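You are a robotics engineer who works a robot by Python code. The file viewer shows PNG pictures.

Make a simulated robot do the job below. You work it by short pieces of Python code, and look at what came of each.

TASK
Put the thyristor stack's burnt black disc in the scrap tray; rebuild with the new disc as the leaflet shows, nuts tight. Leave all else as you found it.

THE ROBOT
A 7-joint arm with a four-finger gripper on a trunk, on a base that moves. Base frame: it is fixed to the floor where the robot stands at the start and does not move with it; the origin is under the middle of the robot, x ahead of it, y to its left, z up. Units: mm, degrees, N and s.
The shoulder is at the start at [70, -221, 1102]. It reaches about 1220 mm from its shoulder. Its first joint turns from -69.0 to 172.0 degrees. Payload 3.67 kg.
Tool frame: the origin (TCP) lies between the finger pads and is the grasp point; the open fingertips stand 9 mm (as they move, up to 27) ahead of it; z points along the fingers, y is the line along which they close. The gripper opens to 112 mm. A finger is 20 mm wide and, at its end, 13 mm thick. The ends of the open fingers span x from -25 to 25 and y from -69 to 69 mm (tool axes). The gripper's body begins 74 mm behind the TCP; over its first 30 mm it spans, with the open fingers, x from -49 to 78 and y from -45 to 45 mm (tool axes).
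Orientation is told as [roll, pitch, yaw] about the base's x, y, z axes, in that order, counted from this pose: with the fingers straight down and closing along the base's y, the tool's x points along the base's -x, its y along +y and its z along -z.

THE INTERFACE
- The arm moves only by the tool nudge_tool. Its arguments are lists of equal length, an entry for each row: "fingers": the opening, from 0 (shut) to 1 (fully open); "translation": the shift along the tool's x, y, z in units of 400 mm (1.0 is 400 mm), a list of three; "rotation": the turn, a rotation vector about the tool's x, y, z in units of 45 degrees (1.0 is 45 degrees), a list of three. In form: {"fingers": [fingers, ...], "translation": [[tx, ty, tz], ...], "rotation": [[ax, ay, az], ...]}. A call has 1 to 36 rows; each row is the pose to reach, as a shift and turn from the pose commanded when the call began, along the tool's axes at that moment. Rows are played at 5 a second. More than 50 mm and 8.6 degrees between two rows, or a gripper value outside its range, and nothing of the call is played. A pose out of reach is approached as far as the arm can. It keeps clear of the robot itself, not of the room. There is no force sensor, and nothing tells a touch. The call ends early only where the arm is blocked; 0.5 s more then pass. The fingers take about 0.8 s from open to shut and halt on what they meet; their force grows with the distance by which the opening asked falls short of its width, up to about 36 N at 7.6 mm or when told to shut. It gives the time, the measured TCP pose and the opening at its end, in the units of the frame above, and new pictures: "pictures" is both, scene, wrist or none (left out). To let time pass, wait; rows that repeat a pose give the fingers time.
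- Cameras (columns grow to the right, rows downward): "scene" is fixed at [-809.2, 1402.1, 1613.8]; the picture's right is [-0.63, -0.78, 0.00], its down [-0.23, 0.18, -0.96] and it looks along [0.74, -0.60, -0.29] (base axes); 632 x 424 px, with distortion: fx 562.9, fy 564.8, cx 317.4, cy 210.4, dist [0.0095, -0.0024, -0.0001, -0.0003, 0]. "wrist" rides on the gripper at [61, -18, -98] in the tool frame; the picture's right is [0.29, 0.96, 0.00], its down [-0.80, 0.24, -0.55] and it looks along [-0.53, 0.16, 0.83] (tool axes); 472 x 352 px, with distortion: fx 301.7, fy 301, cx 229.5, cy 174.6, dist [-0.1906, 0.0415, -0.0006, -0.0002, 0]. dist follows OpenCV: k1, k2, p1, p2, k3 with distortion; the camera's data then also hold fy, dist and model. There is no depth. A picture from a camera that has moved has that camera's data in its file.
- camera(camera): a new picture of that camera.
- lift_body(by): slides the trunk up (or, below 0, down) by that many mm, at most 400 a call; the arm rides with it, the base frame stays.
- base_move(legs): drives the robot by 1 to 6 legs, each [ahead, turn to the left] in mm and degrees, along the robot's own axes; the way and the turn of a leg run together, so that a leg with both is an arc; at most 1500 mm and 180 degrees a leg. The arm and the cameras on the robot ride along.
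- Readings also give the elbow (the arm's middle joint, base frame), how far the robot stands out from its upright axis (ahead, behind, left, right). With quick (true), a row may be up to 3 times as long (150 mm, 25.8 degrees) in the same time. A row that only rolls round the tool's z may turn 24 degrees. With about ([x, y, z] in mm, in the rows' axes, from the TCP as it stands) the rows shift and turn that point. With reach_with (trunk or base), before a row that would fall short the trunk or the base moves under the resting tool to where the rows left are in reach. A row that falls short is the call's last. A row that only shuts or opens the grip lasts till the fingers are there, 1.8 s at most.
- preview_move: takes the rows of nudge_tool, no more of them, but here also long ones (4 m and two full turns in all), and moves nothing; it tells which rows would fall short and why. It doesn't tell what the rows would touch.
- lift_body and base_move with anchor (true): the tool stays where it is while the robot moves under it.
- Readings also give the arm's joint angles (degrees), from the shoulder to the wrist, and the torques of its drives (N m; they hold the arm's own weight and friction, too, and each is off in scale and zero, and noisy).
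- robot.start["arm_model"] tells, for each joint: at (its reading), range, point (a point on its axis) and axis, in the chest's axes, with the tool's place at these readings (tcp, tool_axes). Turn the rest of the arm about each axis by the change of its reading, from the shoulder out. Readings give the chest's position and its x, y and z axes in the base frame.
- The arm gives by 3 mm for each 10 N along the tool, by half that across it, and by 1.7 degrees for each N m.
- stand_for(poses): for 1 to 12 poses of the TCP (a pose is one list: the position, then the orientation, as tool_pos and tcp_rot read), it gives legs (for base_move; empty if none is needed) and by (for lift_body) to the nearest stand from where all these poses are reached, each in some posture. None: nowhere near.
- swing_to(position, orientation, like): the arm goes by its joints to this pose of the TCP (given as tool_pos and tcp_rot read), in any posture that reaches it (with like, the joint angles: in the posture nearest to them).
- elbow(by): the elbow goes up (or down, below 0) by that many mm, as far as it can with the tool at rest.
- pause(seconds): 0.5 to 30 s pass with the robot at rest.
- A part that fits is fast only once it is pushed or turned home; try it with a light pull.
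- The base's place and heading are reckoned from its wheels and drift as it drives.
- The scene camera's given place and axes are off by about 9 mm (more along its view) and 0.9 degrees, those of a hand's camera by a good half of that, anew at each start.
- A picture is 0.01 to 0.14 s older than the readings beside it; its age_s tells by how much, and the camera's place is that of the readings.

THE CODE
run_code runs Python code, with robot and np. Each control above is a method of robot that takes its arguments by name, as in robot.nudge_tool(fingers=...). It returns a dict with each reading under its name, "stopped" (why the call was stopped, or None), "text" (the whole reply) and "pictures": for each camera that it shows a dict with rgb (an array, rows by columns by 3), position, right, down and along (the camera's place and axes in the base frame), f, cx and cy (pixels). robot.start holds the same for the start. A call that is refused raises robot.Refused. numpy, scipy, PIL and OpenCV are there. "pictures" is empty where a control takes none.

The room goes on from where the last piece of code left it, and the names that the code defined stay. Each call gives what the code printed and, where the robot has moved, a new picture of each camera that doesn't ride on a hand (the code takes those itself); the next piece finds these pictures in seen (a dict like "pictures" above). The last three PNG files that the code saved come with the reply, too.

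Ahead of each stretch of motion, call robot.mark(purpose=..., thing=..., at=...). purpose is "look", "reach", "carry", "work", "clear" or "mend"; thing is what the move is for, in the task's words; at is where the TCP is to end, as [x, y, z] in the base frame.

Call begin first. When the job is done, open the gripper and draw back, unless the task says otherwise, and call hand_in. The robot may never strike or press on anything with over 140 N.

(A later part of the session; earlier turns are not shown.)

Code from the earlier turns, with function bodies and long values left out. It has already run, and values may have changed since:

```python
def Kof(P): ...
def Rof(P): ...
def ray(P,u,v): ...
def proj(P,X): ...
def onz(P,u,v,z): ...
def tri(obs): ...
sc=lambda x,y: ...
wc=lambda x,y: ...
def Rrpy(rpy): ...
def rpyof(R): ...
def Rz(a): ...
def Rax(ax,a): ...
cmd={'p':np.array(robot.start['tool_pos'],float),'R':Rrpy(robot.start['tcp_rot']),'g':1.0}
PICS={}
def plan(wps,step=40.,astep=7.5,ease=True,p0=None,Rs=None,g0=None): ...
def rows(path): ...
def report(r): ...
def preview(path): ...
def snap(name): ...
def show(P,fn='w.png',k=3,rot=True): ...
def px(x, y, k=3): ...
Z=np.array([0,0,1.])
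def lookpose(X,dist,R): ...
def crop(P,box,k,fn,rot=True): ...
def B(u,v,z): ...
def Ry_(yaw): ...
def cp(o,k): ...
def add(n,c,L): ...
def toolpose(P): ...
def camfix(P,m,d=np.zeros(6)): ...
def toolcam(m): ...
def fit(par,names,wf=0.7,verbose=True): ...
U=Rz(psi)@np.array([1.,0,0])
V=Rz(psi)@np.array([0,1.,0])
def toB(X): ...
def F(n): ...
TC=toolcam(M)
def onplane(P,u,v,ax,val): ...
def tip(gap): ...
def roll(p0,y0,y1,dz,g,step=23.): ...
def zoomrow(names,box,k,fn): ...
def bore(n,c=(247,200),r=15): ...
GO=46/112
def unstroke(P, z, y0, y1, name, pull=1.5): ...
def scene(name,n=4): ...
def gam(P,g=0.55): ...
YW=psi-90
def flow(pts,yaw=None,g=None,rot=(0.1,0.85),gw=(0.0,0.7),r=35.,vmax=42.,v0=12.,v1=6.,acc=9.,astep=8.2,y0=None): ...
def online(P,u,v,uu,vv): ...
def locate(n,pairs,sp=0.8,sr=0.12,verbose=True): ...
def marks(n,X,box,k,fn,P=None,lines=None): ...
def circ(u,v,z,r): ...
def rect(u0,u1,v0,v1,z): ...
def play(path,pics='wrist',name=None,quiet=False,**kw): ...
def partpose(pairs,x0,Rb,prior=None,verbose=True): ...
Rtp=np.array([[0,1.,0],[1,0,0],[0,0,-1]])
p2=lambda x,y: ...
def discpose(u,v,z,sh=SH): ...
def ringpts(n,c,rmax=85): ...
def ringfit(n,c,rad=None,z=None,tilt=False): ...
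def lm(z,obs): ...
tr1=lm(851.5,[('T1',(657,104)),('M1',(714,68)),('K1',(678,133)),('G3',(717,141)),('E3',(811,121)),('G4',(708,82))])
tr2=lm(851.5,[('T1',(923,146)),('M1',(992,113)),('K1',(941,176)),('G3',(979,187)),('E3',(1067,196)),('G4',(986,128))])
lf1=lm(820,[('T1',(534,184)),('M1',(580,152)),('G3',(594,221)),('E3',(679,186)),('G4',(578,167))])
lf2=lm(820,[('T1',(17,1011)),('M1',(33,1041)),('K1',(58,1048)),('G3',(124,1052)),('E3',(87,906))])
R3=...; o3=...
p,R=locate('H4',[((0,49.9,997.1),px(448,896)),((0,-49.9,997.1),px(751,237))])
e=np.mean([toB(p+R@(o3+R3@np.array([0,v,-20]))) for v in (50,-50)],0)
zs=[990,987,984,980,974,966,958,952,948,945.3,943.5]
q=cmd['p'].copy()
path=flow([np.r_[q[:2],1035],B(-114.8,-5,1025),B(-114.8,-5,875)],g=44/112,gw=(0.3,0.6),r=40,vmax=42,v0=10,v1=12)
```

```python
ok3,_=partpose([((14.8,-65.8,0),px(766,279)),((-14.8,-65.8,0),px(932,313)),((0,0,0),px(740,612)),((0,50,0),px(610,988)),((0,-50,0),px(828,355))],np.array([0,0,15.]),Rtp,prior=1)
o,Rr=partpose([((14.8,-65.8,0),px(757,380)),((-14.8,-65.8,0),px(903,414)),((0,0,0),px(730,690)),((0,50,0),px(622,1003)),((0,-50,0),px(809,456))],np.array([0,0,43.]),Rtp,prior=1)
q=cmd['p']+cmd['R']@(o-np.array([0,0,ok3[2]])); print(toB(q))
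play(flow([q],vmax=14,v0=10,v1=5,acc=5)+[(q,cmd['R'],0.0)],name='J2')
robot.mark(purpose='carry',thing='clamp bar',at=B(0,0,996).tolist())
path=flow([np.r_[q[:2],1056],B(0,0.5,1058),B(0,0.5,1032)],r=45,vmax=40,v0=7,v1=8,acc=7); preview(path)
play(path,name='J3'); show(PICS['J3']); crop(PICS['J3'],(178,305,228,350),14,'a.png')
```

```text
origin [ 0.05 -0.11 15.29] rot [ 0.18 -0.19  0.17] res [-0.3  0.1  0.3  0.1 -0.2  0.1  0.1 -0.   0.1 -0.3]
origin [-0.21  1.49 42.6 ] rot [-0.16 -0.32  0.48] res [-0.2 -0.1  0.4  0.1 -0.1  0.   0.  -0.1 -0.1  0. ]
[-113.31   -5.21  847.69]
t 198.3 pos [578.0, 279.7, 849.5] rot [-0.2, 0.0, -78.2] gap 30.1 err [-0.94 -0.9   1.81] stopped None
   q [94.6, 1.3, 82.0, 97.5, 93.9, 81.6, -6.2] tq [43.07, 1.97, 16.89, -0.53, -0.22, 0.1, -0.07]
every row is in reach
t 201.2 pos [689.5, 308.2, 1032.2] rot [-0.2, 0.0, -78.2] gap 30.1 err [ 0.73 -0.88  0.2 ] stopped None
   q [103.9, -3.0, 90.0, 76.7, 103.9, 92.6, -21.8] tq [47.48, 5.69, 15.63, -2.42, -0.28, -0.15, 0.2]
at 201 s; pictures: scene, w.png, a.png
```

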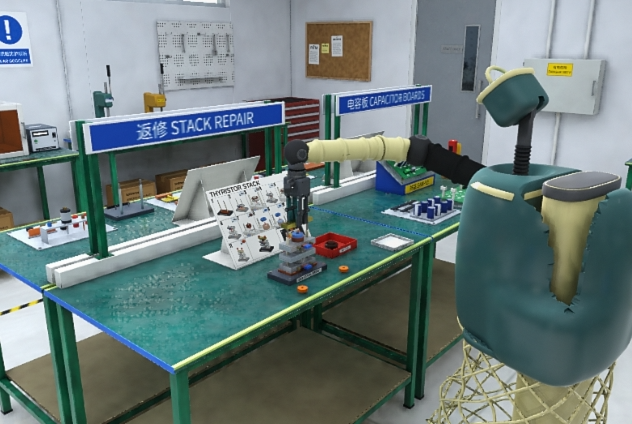

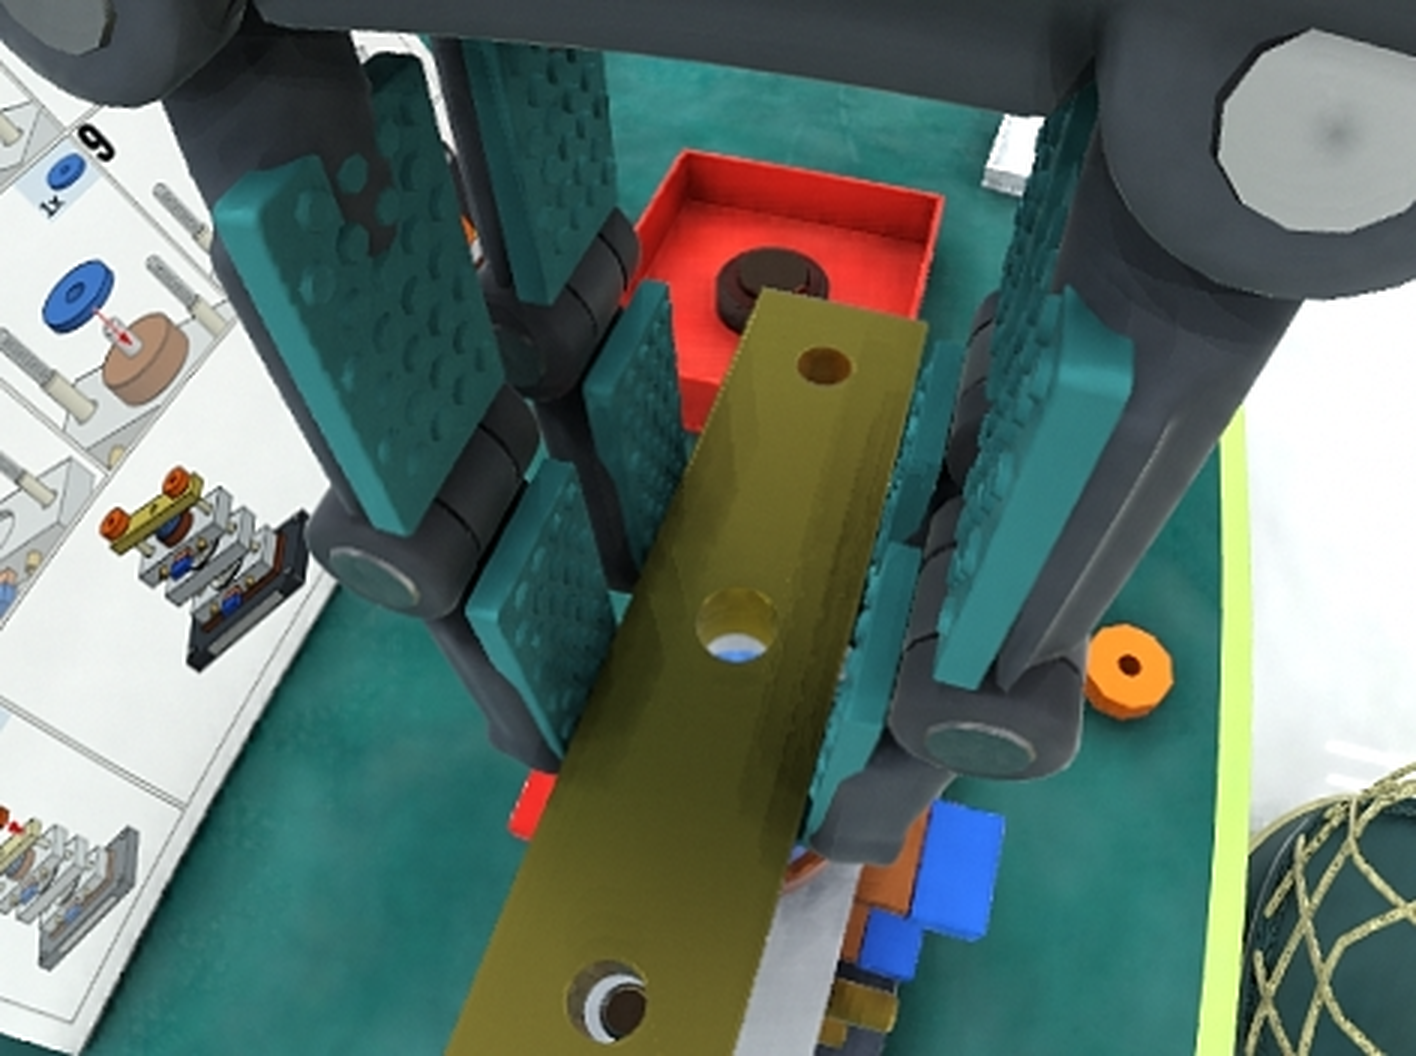

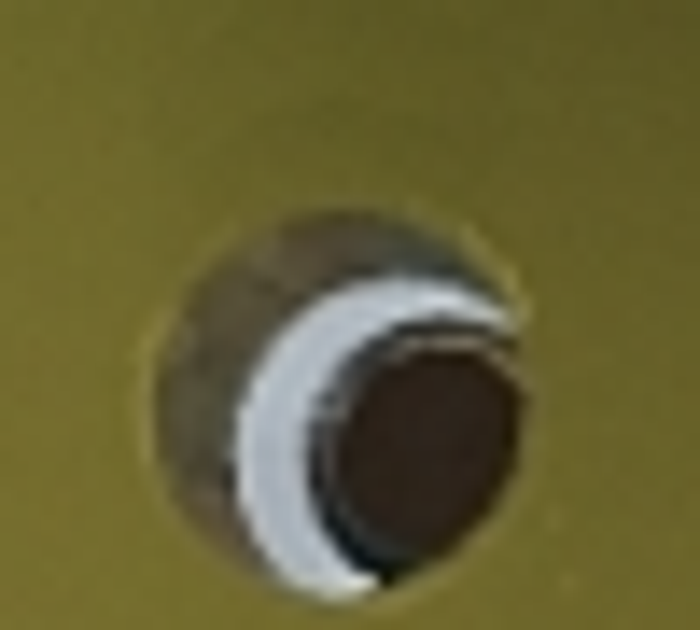

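```python
ob,Rb_=partpose([((14.8,-65.8,0),px(763,289)),((-14.8,-65.8,0),px(928,323)),((0,0,0),px(737,624)),((0,50,0),px(607,1002)),((0,-50,0),px(825,366))],np.array([0,0,15.]),Rtp,prior=1)
p,R=locate('J3',[((0,49.9,997.1),cp((178,305),14)(445,455)),(tr1,px(685,149)),(tr2,px(944,195)),(lf2,px(78,1055)),((-55.9,-12.9,935.2),px(1005,817))],sp=1.0,sr=0.25)
for v in (50,0,-50): print('hole bottom',toB(p+R@(ob+Rb_@np.array([0,v,-13.5]))))
print(toB(p)-toB(cmd['p']))
```

```text
origin [ 1.55 -0.11 16.05] rot [0.13 0.14 0.02] res [-0.2  0.1  0.   0.1 -0.1  0.   0.  -0.   0.2 -0.2]
J3 tool [   0.94   -1.16 1031.92] rpy [ -0.41   0.05 -78.03] d [0.24 0.44 0.41 0.12 0.14 0.15] res [ 0.1 -0.1  0.3 -0.1 -0.2 -0.2 -0.   0.1 -0.1  0.4]
hole bottom [   0.32   50.45 1002.54]
hole bottom [   0.58    0.45 1002.37]
hole bottom [   0.84  -49.55 1002.2 ]
[ 0.94 -1.66 -0.08]
at 201 s; pictures: none, as the robot has not moved
```

```python
q=cmd['p']-U*0.4-V*0.1; Rq=Ry_(YW-0.25)
zs=[1029.5,1027,1024.5,1021.5,1017,1012,1009]
play([(np.r_[q[:2],z],Rq,0) for z in zs],name='J4'); show(PICS['J4'])
```

```text
t 202.8 pos [688.5, 307.2, 1009.8] rot [-0.2, 0.0, -78.3] gap 30.1 err [ 0.11 -1.71  0.8 ] stopped None
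   q [101.9, -2.9, 89.7, 77.6, 102.1, 91.8, -21.1] tq [46.43, 1.93, 17.41, -1.17, -0.05, -0.49, -0.09]
at 203 s; pictures: scene, w.png
```

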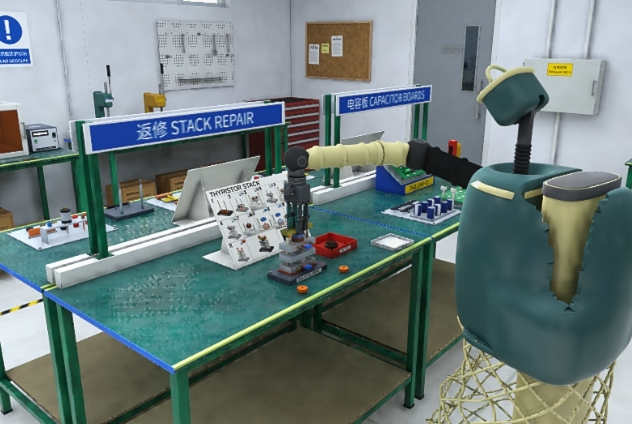

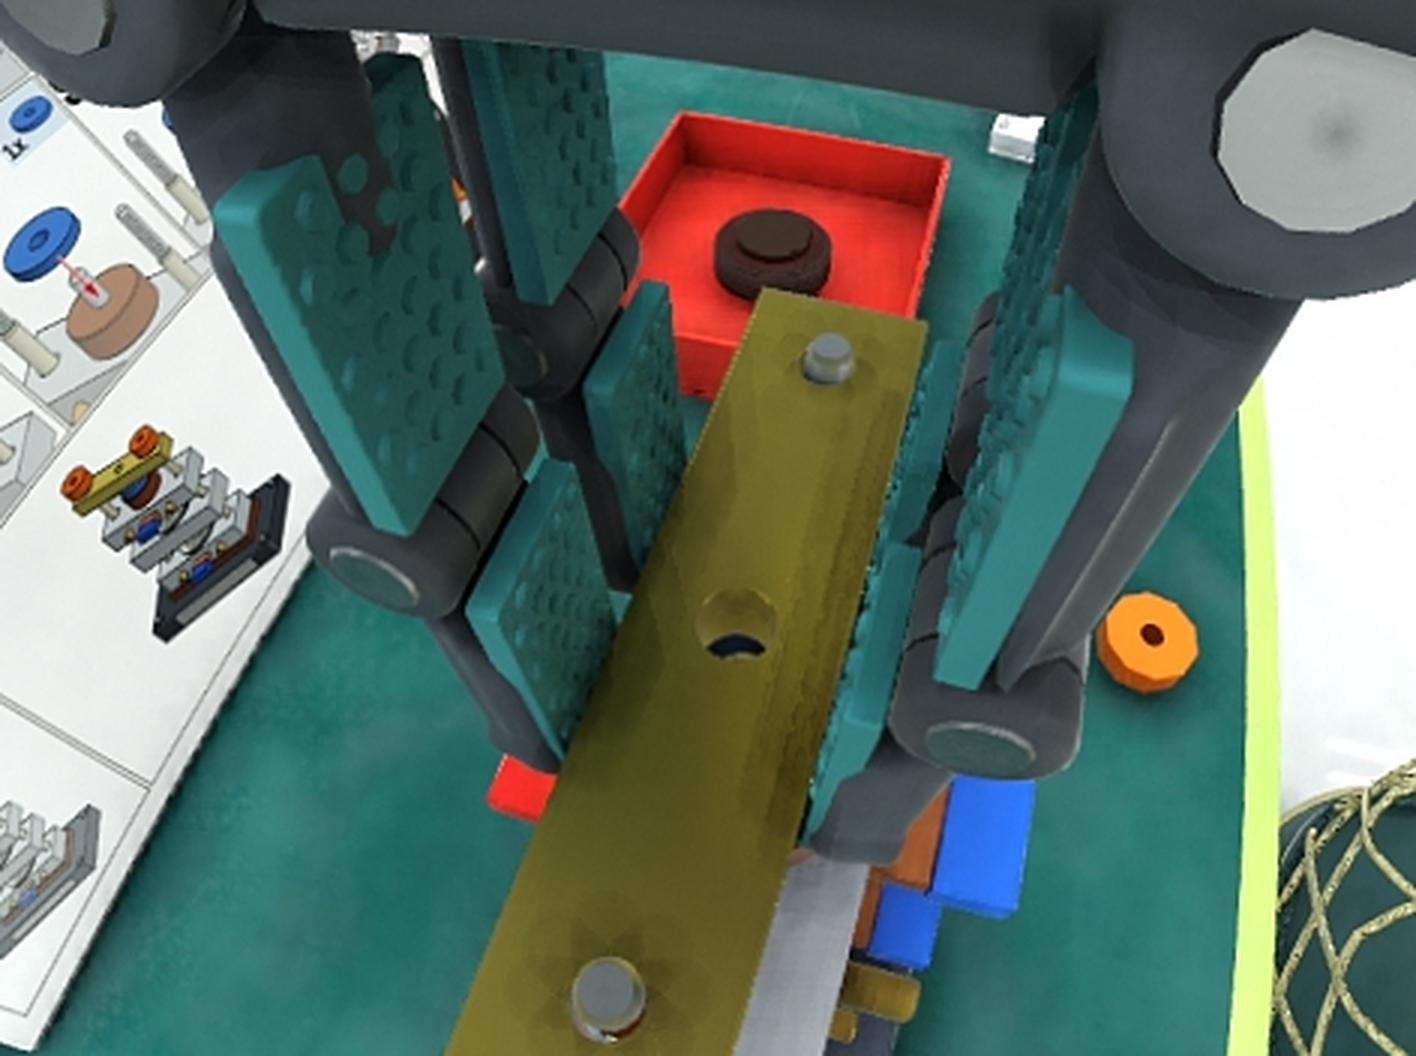

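```python
q=cmd['p']-U*0.4-V*0.3
play([(np.r_[q[:2],z],Rq,0) for z in (1006,1003,1000,997.5,995.6)],name='J5'); show(PICS['J5']); print(toB(toolpose(PICS['J5'])[0]))
p,R=locate('J5',[],verbose=False) if False else (None,None)
```

```text
t 204.0 pos [687.8, 307.7, 997.4] rot [-0.2, 0.0, -78.2] gap 30.1 err [-0.26 -0.83  1.8 ] stopped None
   q [101.3, -2.8, 89.2, 78.0, 101.6, 91.1, -20.9] tq [44.35, 1.21, 15.76, -0.54, 0.24, -0.33, 0.08]
[  0.31   0.3  998.19]
at 204 s; pictures: scene, w.png
```

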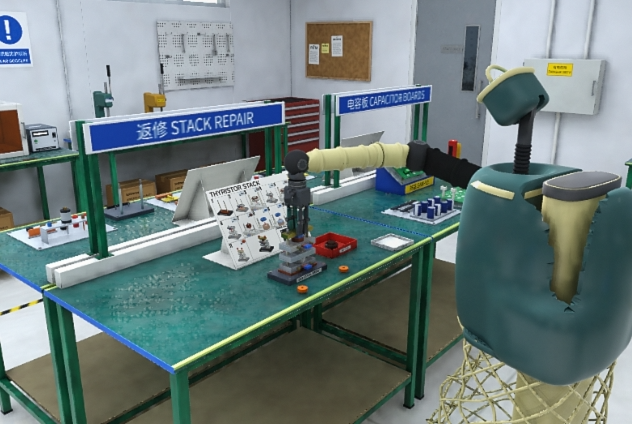

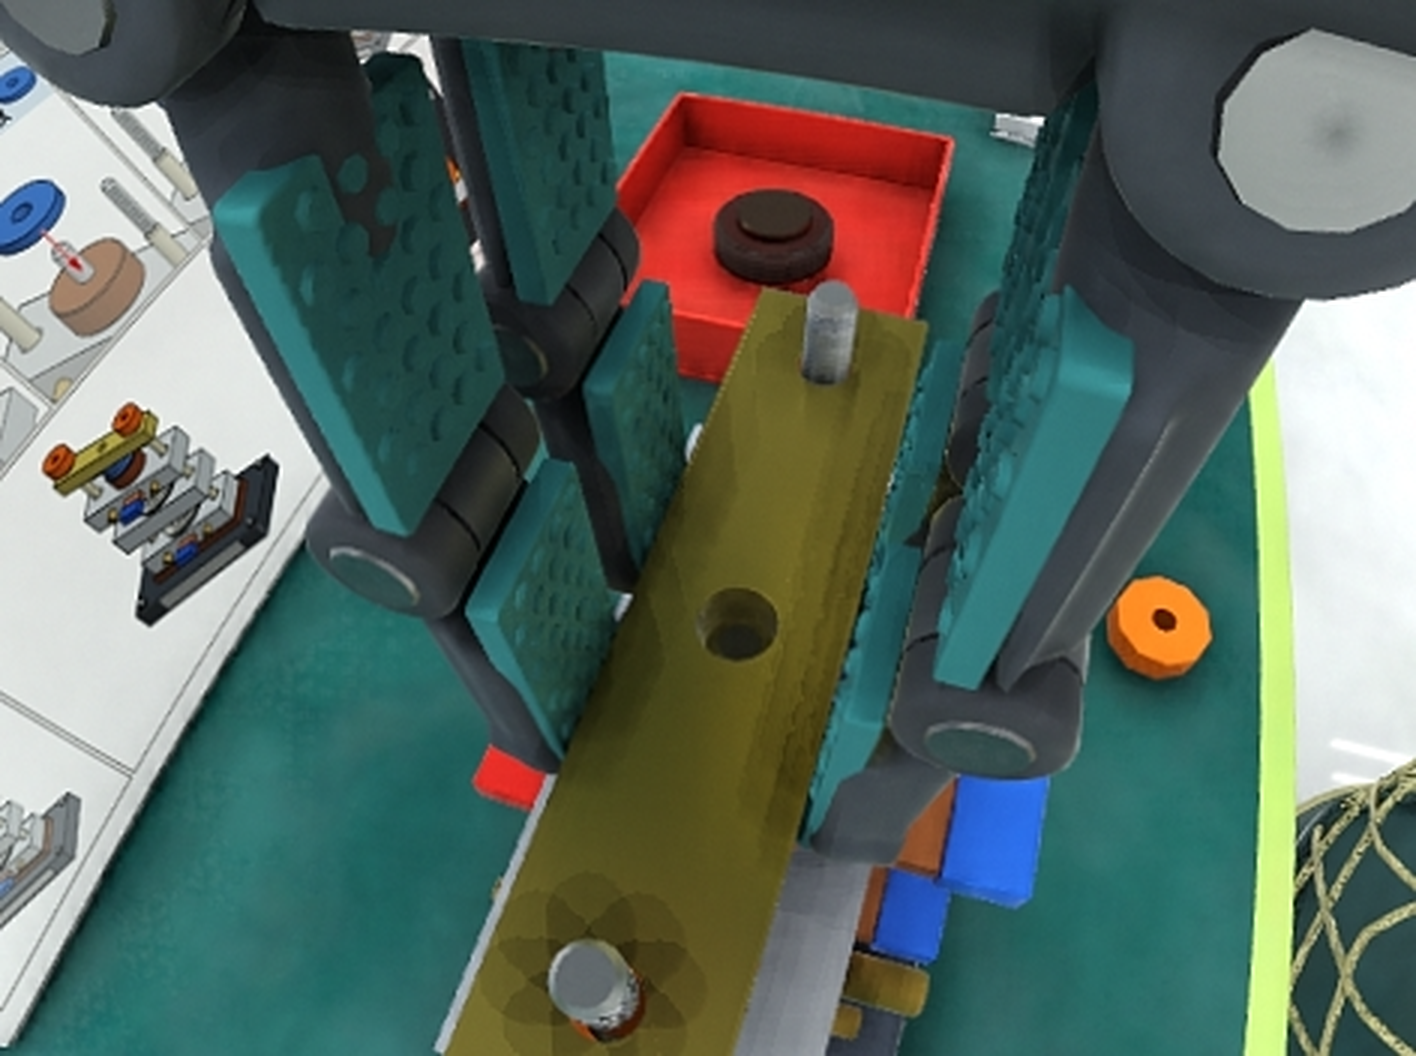

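```python
play([(cmd['p']+Z*1.5,cmd['R'],GO)],name='J6')
locate('J1',[((-31.7,67.8,838.4),px(47,928)),((-55.9,12.9,860.5),px(289,598))])
nR=toB(onz(F('J1'),*px(875,248),834.9)); print(nR,toB(onz(F('J5'),*px(1164,619),834.9)),toB(onz(F('H1'),*px(1118,453),834.9)))
robot.mark(purpose='reach',thing='right nut',at=B(-116,-116,849).tolist())
q=cmd['p'].copy(); YP=YW+108
path=flow([np.r_[q[:2],1048],B(-116,-116,1035),B(-116,-116,875)],yaw=(YW,YP),rot=(0.14,0.75),r=40,vmax=42,v0=10,v1=12); preview(path)
play(path,name='A1'); show(PICS['J6'],'a.png',2); show(PICS['A1'])
```

```text
t 204.8 pos [687.4, 308.1, 996.9] rot [-0.2, 0.0, -78.7] gap 45.9 err [-0.66 -0.43 -0.2 ] stopped None
   q [101.3, -2.8, 89.1, 78.1, 101.6, 91.0, -20.4] tq [44.72, 4.8, 15.72, -1.8, 0.01, 0.16, 0.16]
J1 tool [-116.4    -4.96  874.26] rpy [ -0.2   -0.08 -78.1 ] d [-0.23 -0.26 -0.11 -0.08  0.05  0.1 ] res [-0.6 -0.3  0.3  0.3]
[-115.18 -116.71  834.9 ] [-114.15 -115.78  834.9 ] [-115.45  106.39  834.9 ]
every row is in reach
t 209.0 pos [598.3, 168.9, 876.7] rot [0.3, 0.3, 29.6] gap 45.9 err [-0.39 -2.65  1.7 ] stopped None
   q [88.9, 14.0, 89.8, 106.3, 89.2, 89.8, -117.3] tq [43.28, -1.02, 16.3, 1.14, -0.19, 0.08, 0.05]
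at 209 s; pictures: scene, a.png, w.png
```

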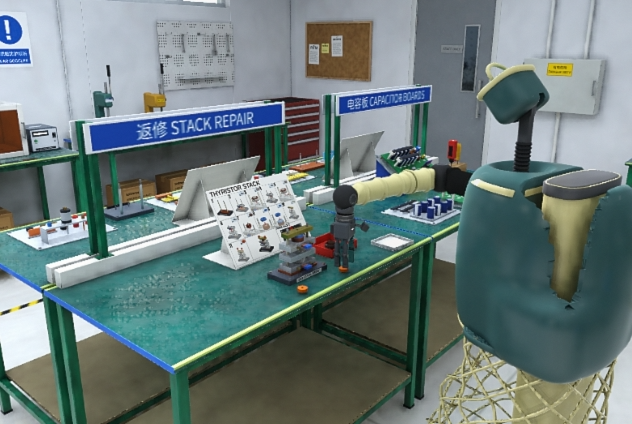

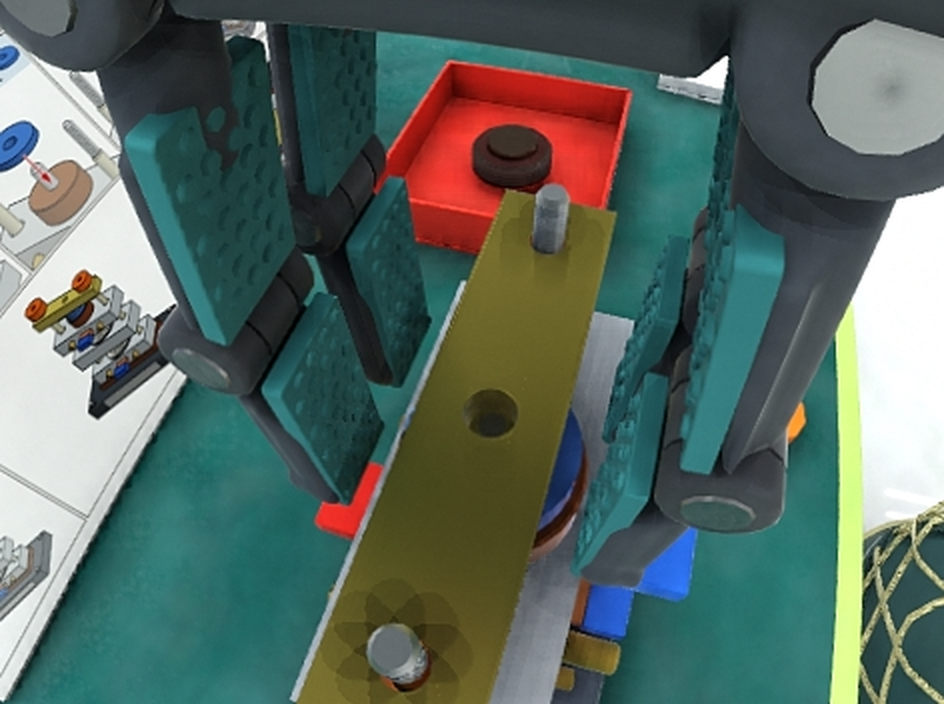

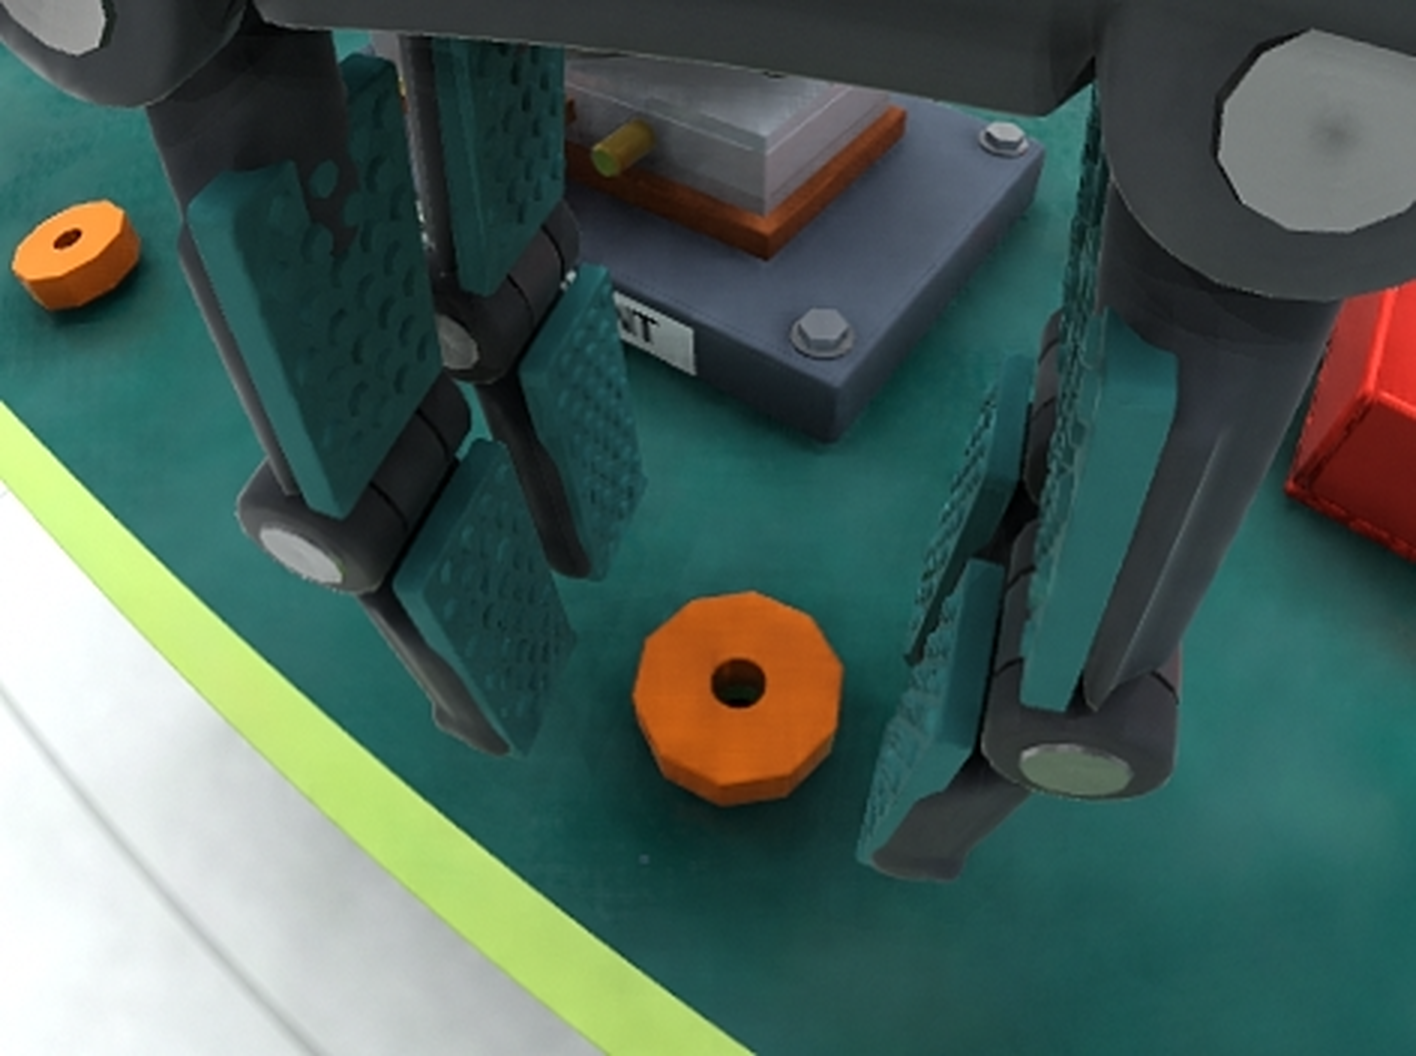

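```python
p,R=locate('A1',[((-45,-89.7,841.2),px(822,325)),((45,-89.7,841.2),px(1005,133)),((-31.7,-67.8,838.4),px(768,260)),((-27.9,-63.9,866.8),px(767,139))])
zt=p[2]-834.9; c=onplane(TC,*px(739,683),2,zt); print(c)
def corners(pts,zt,c):
    Q=np.array([onplane(TC,*px(*a),2,zt)-c for a in pts]); a=np.degrees(np.arctan2(Q[:,1],Q[:,0]))
    print(np.hypot(Q[:,0],Q[:,1]).round(1),Q.mean(0)); return np.degrees(np.angle(np.mean(np.exp(1j*np.radians(a*10)))))/10
an=corners([(755,591),(816,614),(843,668),(835,729),(787,773),(722,776),(665,750),(634,696),(645,638),(690,600)],zt,c); print(an)
```

```text
A1 tool [-115.5  -118.09  874.61] rpy [ 0.24  0.18 29.7 ] d [-1.15 -0.46  0.05 -0.02 -0.04  0.1 ] res [-0.6 -0.4  0.2  0.2 -0.1 -0.6  0.4  1.7]
[-0.53  0.13 39.71]
[17.  17.8 16.8 16.7 16.4 15.5 15.9 16.6 17.2 17.1] [-0.33  0.07  0.  ]
-7.357354639974217
at 209 s; pictures: none, as the robot has not moved
```

```python
q=cmd['p']+cmd['R']@(c-np.array([0,0,13.6])); yp=YP-10.6
play(flow([q],yaw=(YP,yp),rot=(0,0.7),vmax=14,v0=10,v1=5,acc=5)+[(q,Ry_(yp),0.0)],name='A2'); print(bore('A2'))
robot.mark(purpose='carry',thing='right nut',at=B(0,-50,1016).tolist())
path=flow([np.r_[q[:2],1058],B(-0.3,-49.3,1060),B(-0.3,-49.3,1034)],yaw=(yp,44),rot=(0.2,0.8),r=45,vmax=40,v0=7,v1=8,acc=7); preview(path)
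play(path,name='A3'); print(bore('A3')); show(PICS['A3'])
```

```text
t 211.3 pos [598.7, 172.6, 850.0] rot [0.1, 0.3, 19.2] gap 30.3 err [-0.39  0.67  1.11] stopped None
   q [87.7, 13.6, 88.1, 105.9, 87.5, 88.3, -106.8] tq [40.1, -1.32, 15.76, 1.12, -0.15, -0.24, 0.15]
{'hole': array([246.65, 203.58]), 'dia': np.float64(22.5), 'top': np.float64(-9.58), 'b': 16, 'rod': array([246.99, 207.4 ])}
every row is in reach
t 214.3 pos [699.9, 260.4, 1032.0] rot [0.3, 0.1, 43.7] gap 30.3 err [ 1.37  0.15 -2.  ] stopped None
   q [99.8, 2.1, 94.2, 81.3, 99.3, 95.9, -143.7] tq [45.35, 3.43, 15.65, -1.82, 0.13, 0.07, 0.18]
{'hole': array([246.7 , 203.98]), 'dia': np.float64(20.0), 'top': np.float64(1.52), 'b': 24, 'rod': array([246.68, 209.59])}
at 214 s; pictures: scene, w.png
```

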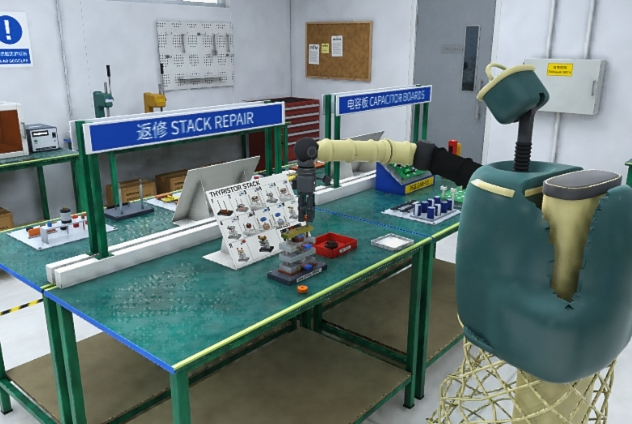

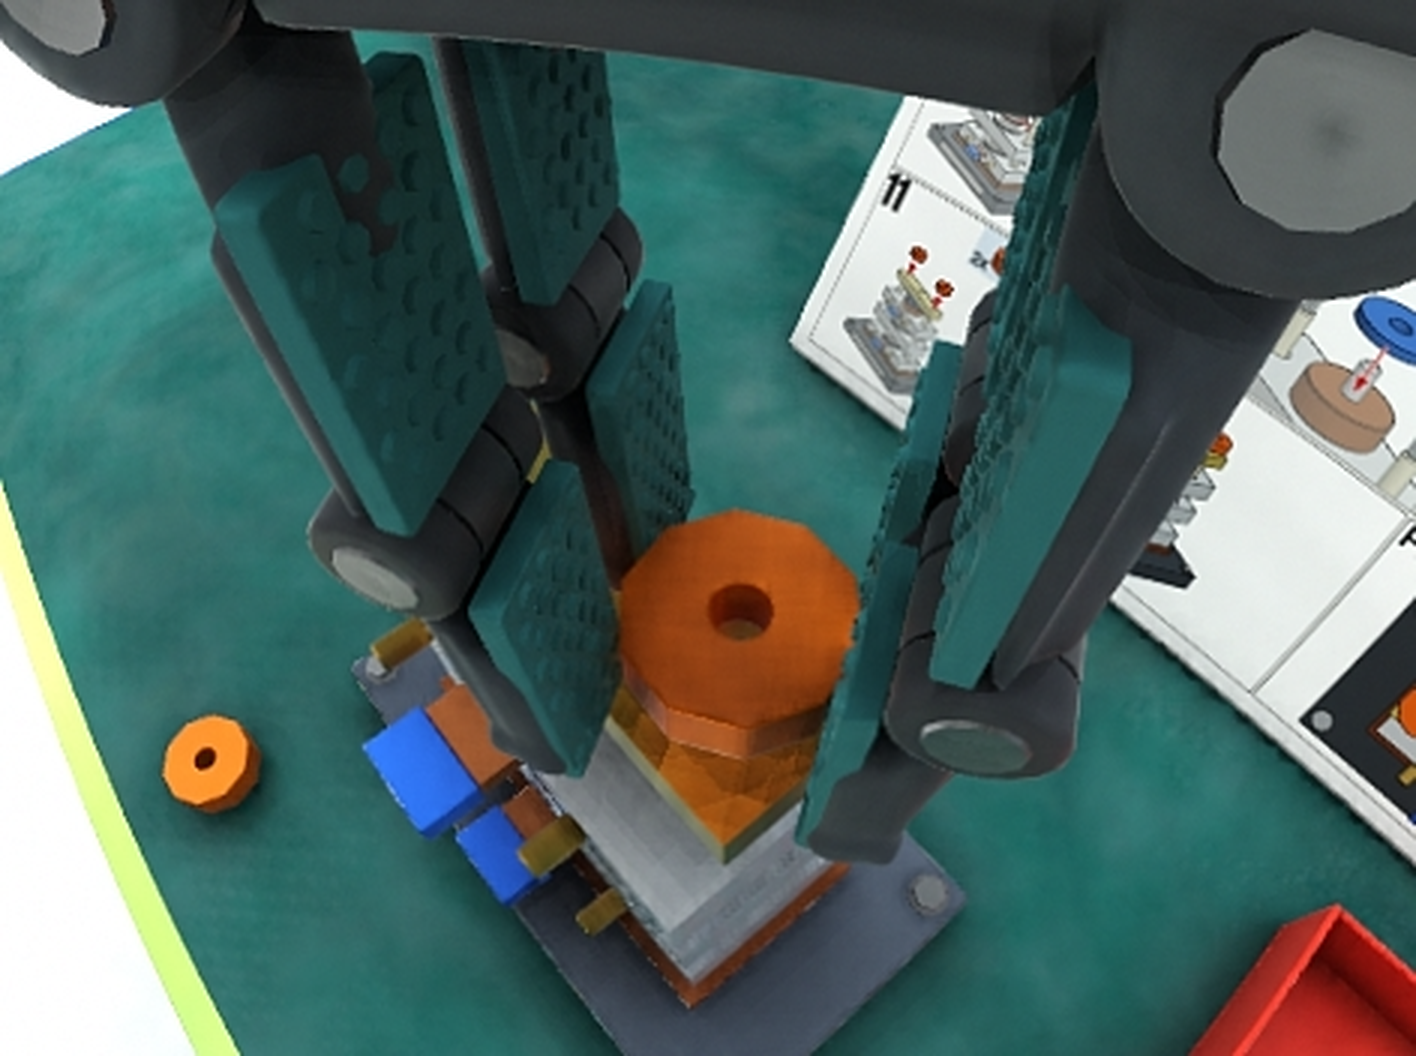

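```python
crop(PICS['A3'],(110,215,330,345),7,'a.png'); crop(PICS['R5'],(110,215,330,345),7,'b.png')
```

```text
at 214 s; pictures: a.png, b.png
```

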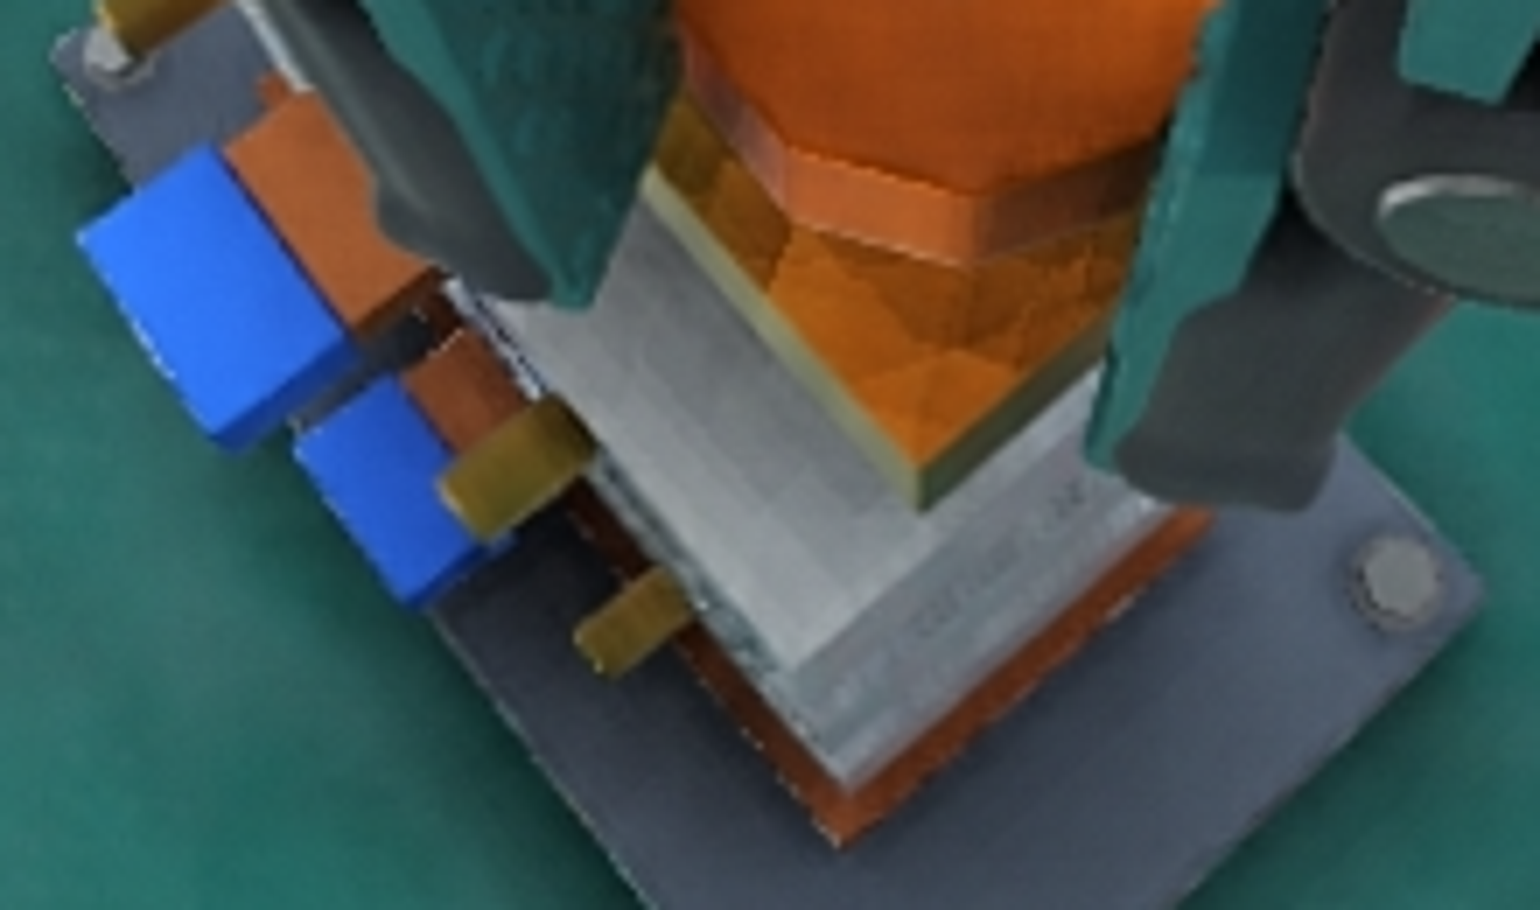

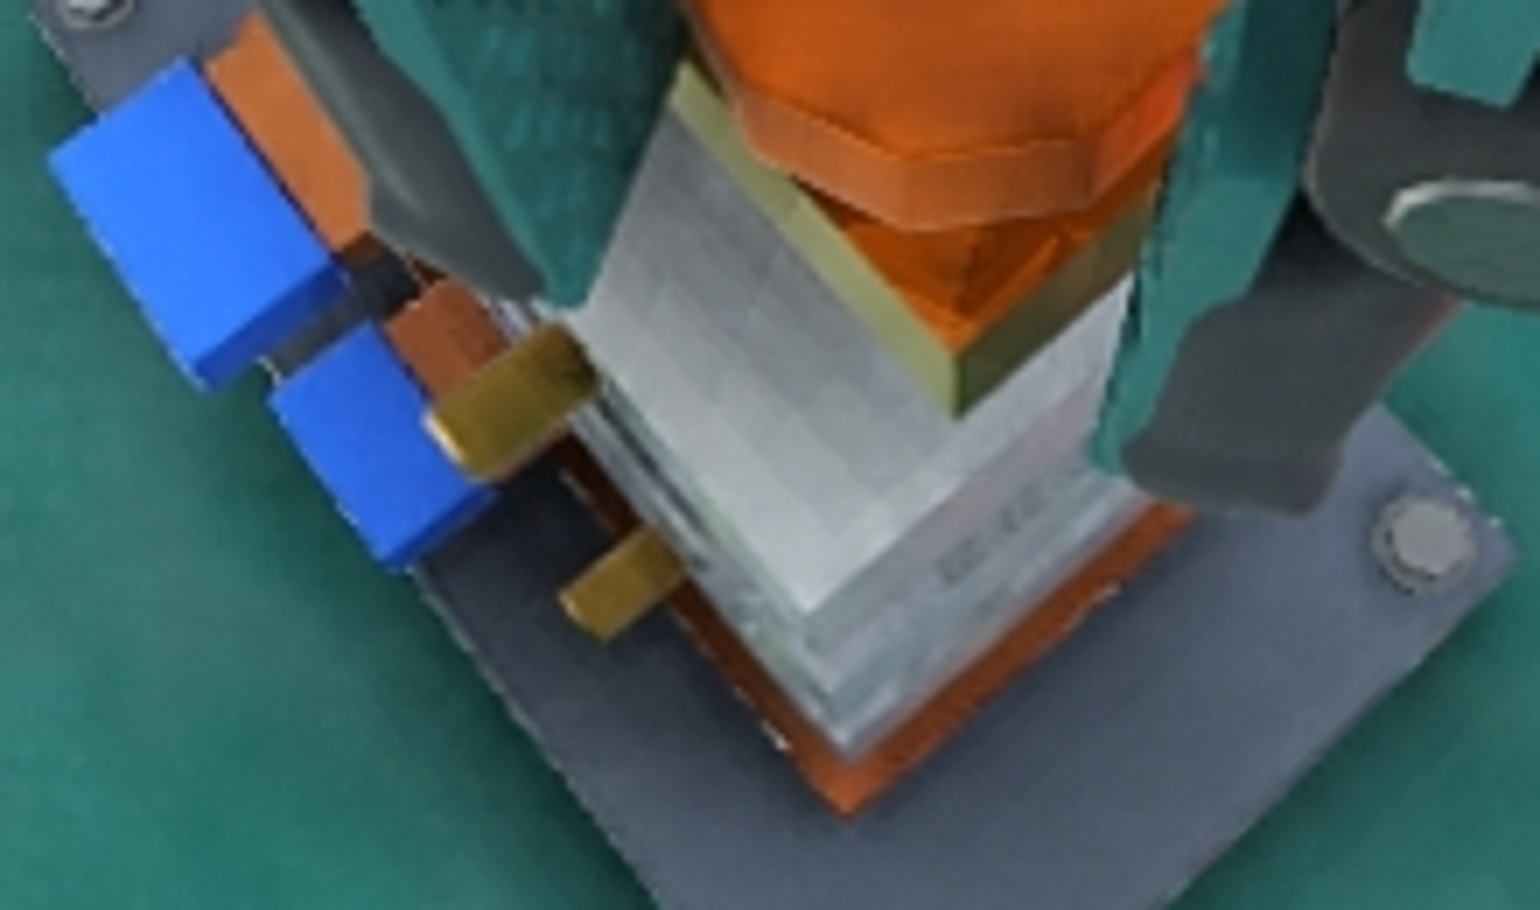

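```python
locate('J6',[((0,-49.9,997.1),p2(554,193)),((0,49.9,997.1),p2(392,651)),(tr1,p2(449,60)),(tr2,p2(633,88)),(lf1,p2(0,0))][:4],sp=1,sr=0.2)
bc=tuple(toB(onz(F('J6'),*p2(616,212),981))); t3=tuple(toB(onz(F('J6'),*p2(689,591),935.2))); print(bc,toB(onz(F('J6'),*p2(506,190),981)),toB(onz(F('J6'),*p2(491,413),981)),t3)
locate('K2',[((0,-49.9,997.1),px(833,290)),((0,49.9,997.1),px(590,977)),(tr1,px(679,89)),(tr2,px(952,133))],sp=1,sr=0.2)
bc0=tuple(toB(onz(F('K2'),*px(932,313),981))); print(bc0)
c7=cp((110,215),7)
for n,L,h in [('R5',[(bc0,c7(957,349)),((45,-89.7,841.2),c7(1428,538)),((-31.7,-67.8,838.4),c7(846,819)),((-55.9,12.9,860.5),c7(272,397)),(lf2,px(795,317)),((-27.9,-63.9,941.5),c7(808,612))],(246.09,199.39)),
              ('A3',[(bc,c7(920,468)),((45,-89.7,841.2),c7(1399,575)),((-31.7,-67.8,838.4),c7(842,850)),((-55.9,12.9,860.5),c7(296,446)),(lf2,px(790,342)),((-27.9,-63.9,941.5),c7(795,671))],(246.7,203.7))]:
    p,R=locate(n,L,sp=1,sr=0.2); hh=onplane(TC,471-h[0],351-h[1],0,0); print('   nut',hh,toB(p+R@hh),toB(p+R@(hh+[0,0,16])))
print(toB(cmd['p']))
```

```text
J6 tool [ -0.22  -0.71 997.46] rpy [ -0.28   0.17 -78.53] d [ 1.04 -1.11  1.5   0.2   0.05  0.11] res [ 0.3  0.2 -0.1 -0.1 -0.2  0.1  0.1 -0.4]
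(np.float64(-14.636309928950409), np.float64(-65.99885538446782), np.float64(981.0)) [ 15.13 -65.59 981.  ] [ -0.09   0.09 981.  ] (np.float64(-56.19112076704695), np.float64(11.691446407726314), np.float64(935.2))
K2 tool [  0.04  -0.66 997.59] rpy [ -0.2    0.25 -78.34] d [-0.33 -1.03  1.23  0.23  0.11  0.08] res [-0.   0.1 -0.   0.   0.4 -0.2 -0.3 -0. ]
(np.float64(-15.238845665078909), np.float64(-67.7866195008347), np.float64(981.0))
R5 tool [  -1.38  -51.59 1018.22] rpy [ 0.21 -0.23 43.92] d [-0.76 -2.22  0.16  0.14  0.16  0.1 ] res [-0.4 -7.  -0.1  0.8 -0.4 -0.2  1.   0.4  0.1 -0.4  1.2  0.3]
   nut [ 0.    0.11 12.05] [  -1.42  -51.43 1006.18] [ -1.4  -51.35 990.18]
A3 tool [   1.74  -50.98 1032.73] rpy [ 0.4  -0.04 43.81] d [ 0.06 -2.4   0.49  0.12  0.    0.03] res [-0.3 -0.1 -0.1  0.4 -0.4  0.1  1.6  0.1 -0.1 -0.2  0.6 -0.1]
   nut [ 0.   -0.17 15.42] [   1.79  -51.03 1017.31] [   1.74  -50.93 1001.31]
[  -0.3  -49.3 1034. ]
at 214 s; pictures: none, as the robot has not moved
```

```python
bcm=(-14.8,-65.8,981)
for sr in (0.1,0.25):
  for n,L,h in [('R5',[(bcm,c7(957,349)),((45,-89.7,841.2),c7(1428,538)),((-31.7,-67.8,838.4),c7(846,819)),((-55.9,12.9,860.5),c7(272,397)),(lf2,px(795,317)),((-27.9,-63.9,941.5),c7(808,612))],(246.09,199.39)),
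              ('A3',[((-14.7,-65.5,981),c7(920,468)),((45,-89.7,841.2),c7(1399,575)),((-31.7,-67.8,838.4),c7(842,850)),((-55.9,12.9,860.5),c7(296,446)),(lf2,px(790,342)),((-27.9,-63.9,941.5),c7(795,671))],(246.7,203.7))]:
    p,R=locate(n,L,sp=1.5,sr=sr); hh=onplane(TC,471-h[0],351-h[1],0,0); print('   nut',hh,toB(p+R@hh),toB(p+R@(hh+[0,0,16])))
print(toB(np.array([699.9,260.4,1032])),toB(toolpose(PICS['A3'])[0]),toB(np.array([698.6,259.45,0])))
```

```text
R5 tool [  -2.06  -50.96 1018.17] rpy [-0.02 -0.28 43.87] d [-1.55 -1.74  0.1   0.01 -0.03  0.04] res [ 0.  -3.  -0.3  0.8 -0.7 -0.2  0.8  0.4  0.1 -0.4  0.   0.3]
   nut [ 0.    0.11 12.05] [  -2.06  -50.84 1006.12] [ -2.   -50.8  990.12]
A3 tool [   1.65  -50.62 1033.26] rpy [ 0.31  0.03 43.8 ] d [-0.11 -2.07  1.02  0.01 -0.01  0.02] res [-0.1  0.  -0.   0.3 -0.5  0.2  1.3  0.  -0.1 -0.2  0.2 -0.4]
   nut [ 0.   -0.17 15.42] [   1.69  -50.7  1017.84] [   1.63  -50.63 1001.84]
R5 tool [  -2.14  -50.95 1018.09] rpy [-0.05 -0.32 43.92] d [-1.63 -1.75  0.02  0.02 -0.09  0.09] res [ 0.  -2.9 -0.2  0.7 -0.5 -0.2  0.9  0.5  0.  -0.5  0.1  0.3]
   nut [ 0.    0.11 12.05] [  -2.14  -50.83 1006.04] [ -2.05 -50.8  990.04]
A3 tool [   1.63  -50.61 1033.23] rpy [ 0.3   0.02 43.82] d [-0.13 -2.06  0.98  0.01 -0.03  0.04] res [-0.1  0.  -0.   0.3 -0.5  0.2  1.3  0.1 -0.1 -0.2  0.2 -0.4]
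   nut [ 0.   -0.17 15.42] [   1.67  -50.69 1017.81] [   1.62  -50.62 1001.81]
[   1.07  -49.43 1032.  ] [   2.17  -48.62 1032.25] [ -0.4 -50.1   0. ]
at 214 s; pictures: none, as the robot has not moved
```

```python
q=cmd['p']-U*1.9+V*0.2
play([(np.r_[q[:2],z],cmd['R'],0) for z in (1032,1029.5,1027,1024.5,1022.5)],name='A4'); print(bore('A4'),toB(toolpose(PICS['A4'])[0]))
zoomrow(['A3','A4','R5'],(217,172,277,232),9,'a.png'); show(PICS['A4'],k=2)
```

```text
t 215.6 pos [698.5, 260.2, 1022.7] rot [0.2, 0.1, 43.7] gap 30.3 err [1.87 0.14 0.2 ] stopped None
   q [99.3, 2.2, 93.7, 82.0, 98.8, 95.2, -143.3] tq [47.02, 1.05, 16.89, -0.27, 0.5, -0.11, 0.06]
{'hole': array([246.48, 203.95]), 'dia': np.float64(21.0), 'top': np.float64(1.55), 'b': 22, 'rod': array([246.53, 208.8 ])} [  -0.    -48.84 1022.94]
at 216 s; pictures: scene, a.png, w.png
```

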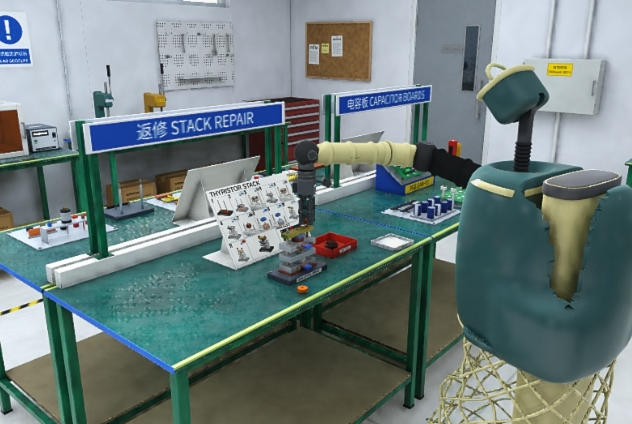

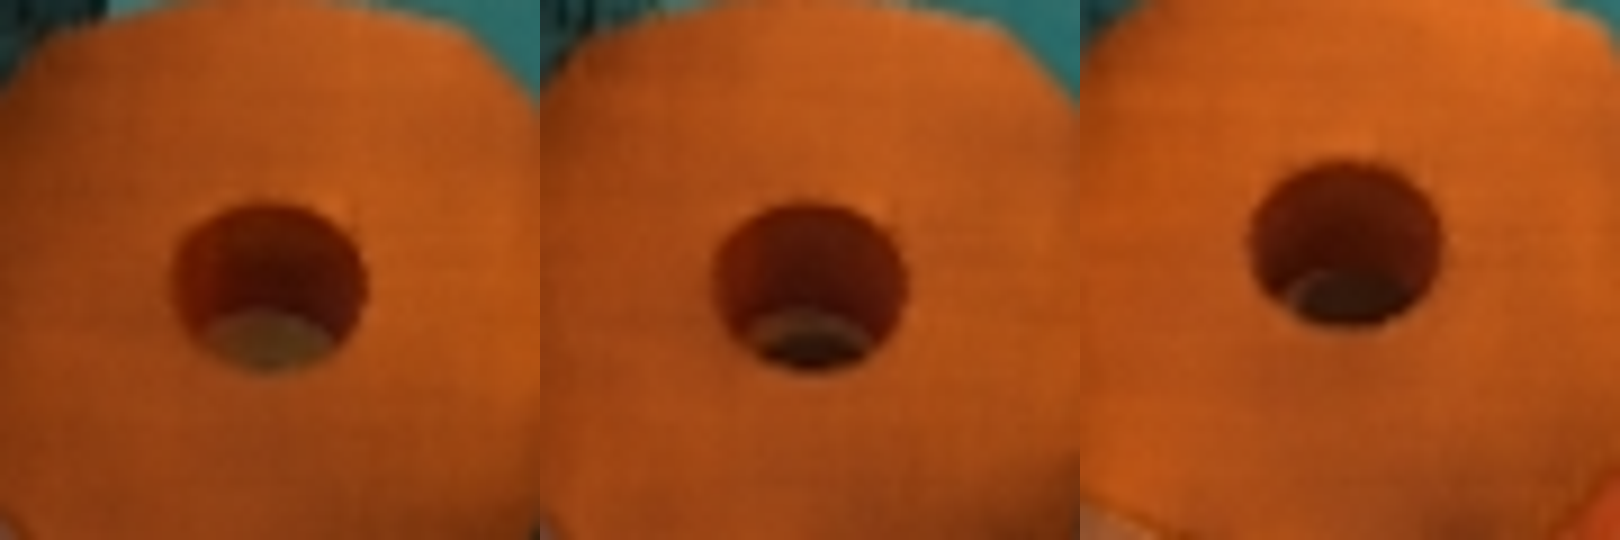

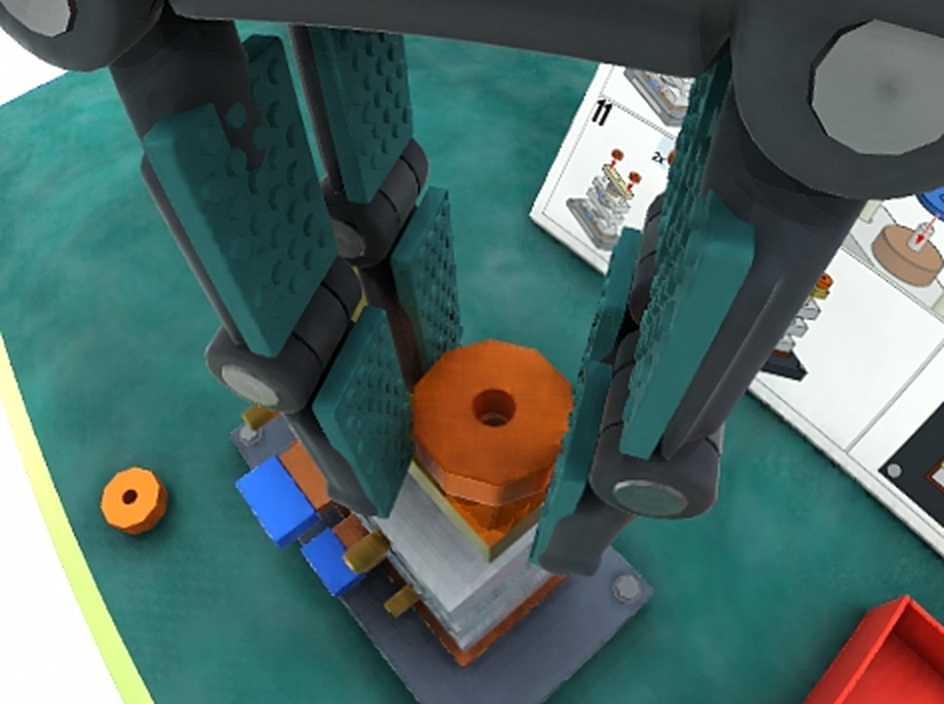

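```python
robot.mark(purpose='work',thing='right nut',at=B(0,-50,1012).tolist())
NR2=cmd['p'].copy(); NR2[0]+=0.5
at=lambda P,z:np.r_[P[:2],z]
path=[(at(NR2,z),Ry_(44),0) for z in (1019.5,1017.2,1016.2)]+roll(at(NR2,1016.2),44,34,0,0,10)+roll(at(NR2,1016.2),34,-280,-1.2,0,23)
play(path,name='A5'); print(bore('A5'),toB(toolpose(PICS['A5'])[0]))
zoomrow(['A4','A5','R4'],(217,172,277,232),9,'a.png'); show(PICS['A5'],k=2)
```

```text
t 219.6 pos [698.4, 259.7, 1016.9] rot [0.1, -0.2, 80.0] gap 30.3 err [ 1.27 -0.36  1.9 ] stopped None
   q [119.1, -1.1, 67.6, 82.3, 123.3, 74.0, 172.8] tq [40.46, 5.89, 13.22, -5.92, 0.75, 0.26, 0.05]
{'hole': array([246.33, 203.34]), 'dia': np.float64(23.125), 'top': np.float64(-2.59), 'b': 29, 'rod': array([246.36, 206.69])} [   0.07  -49.24 1015.46]
at 220 s; pictures: scene, a.png, w.png
```

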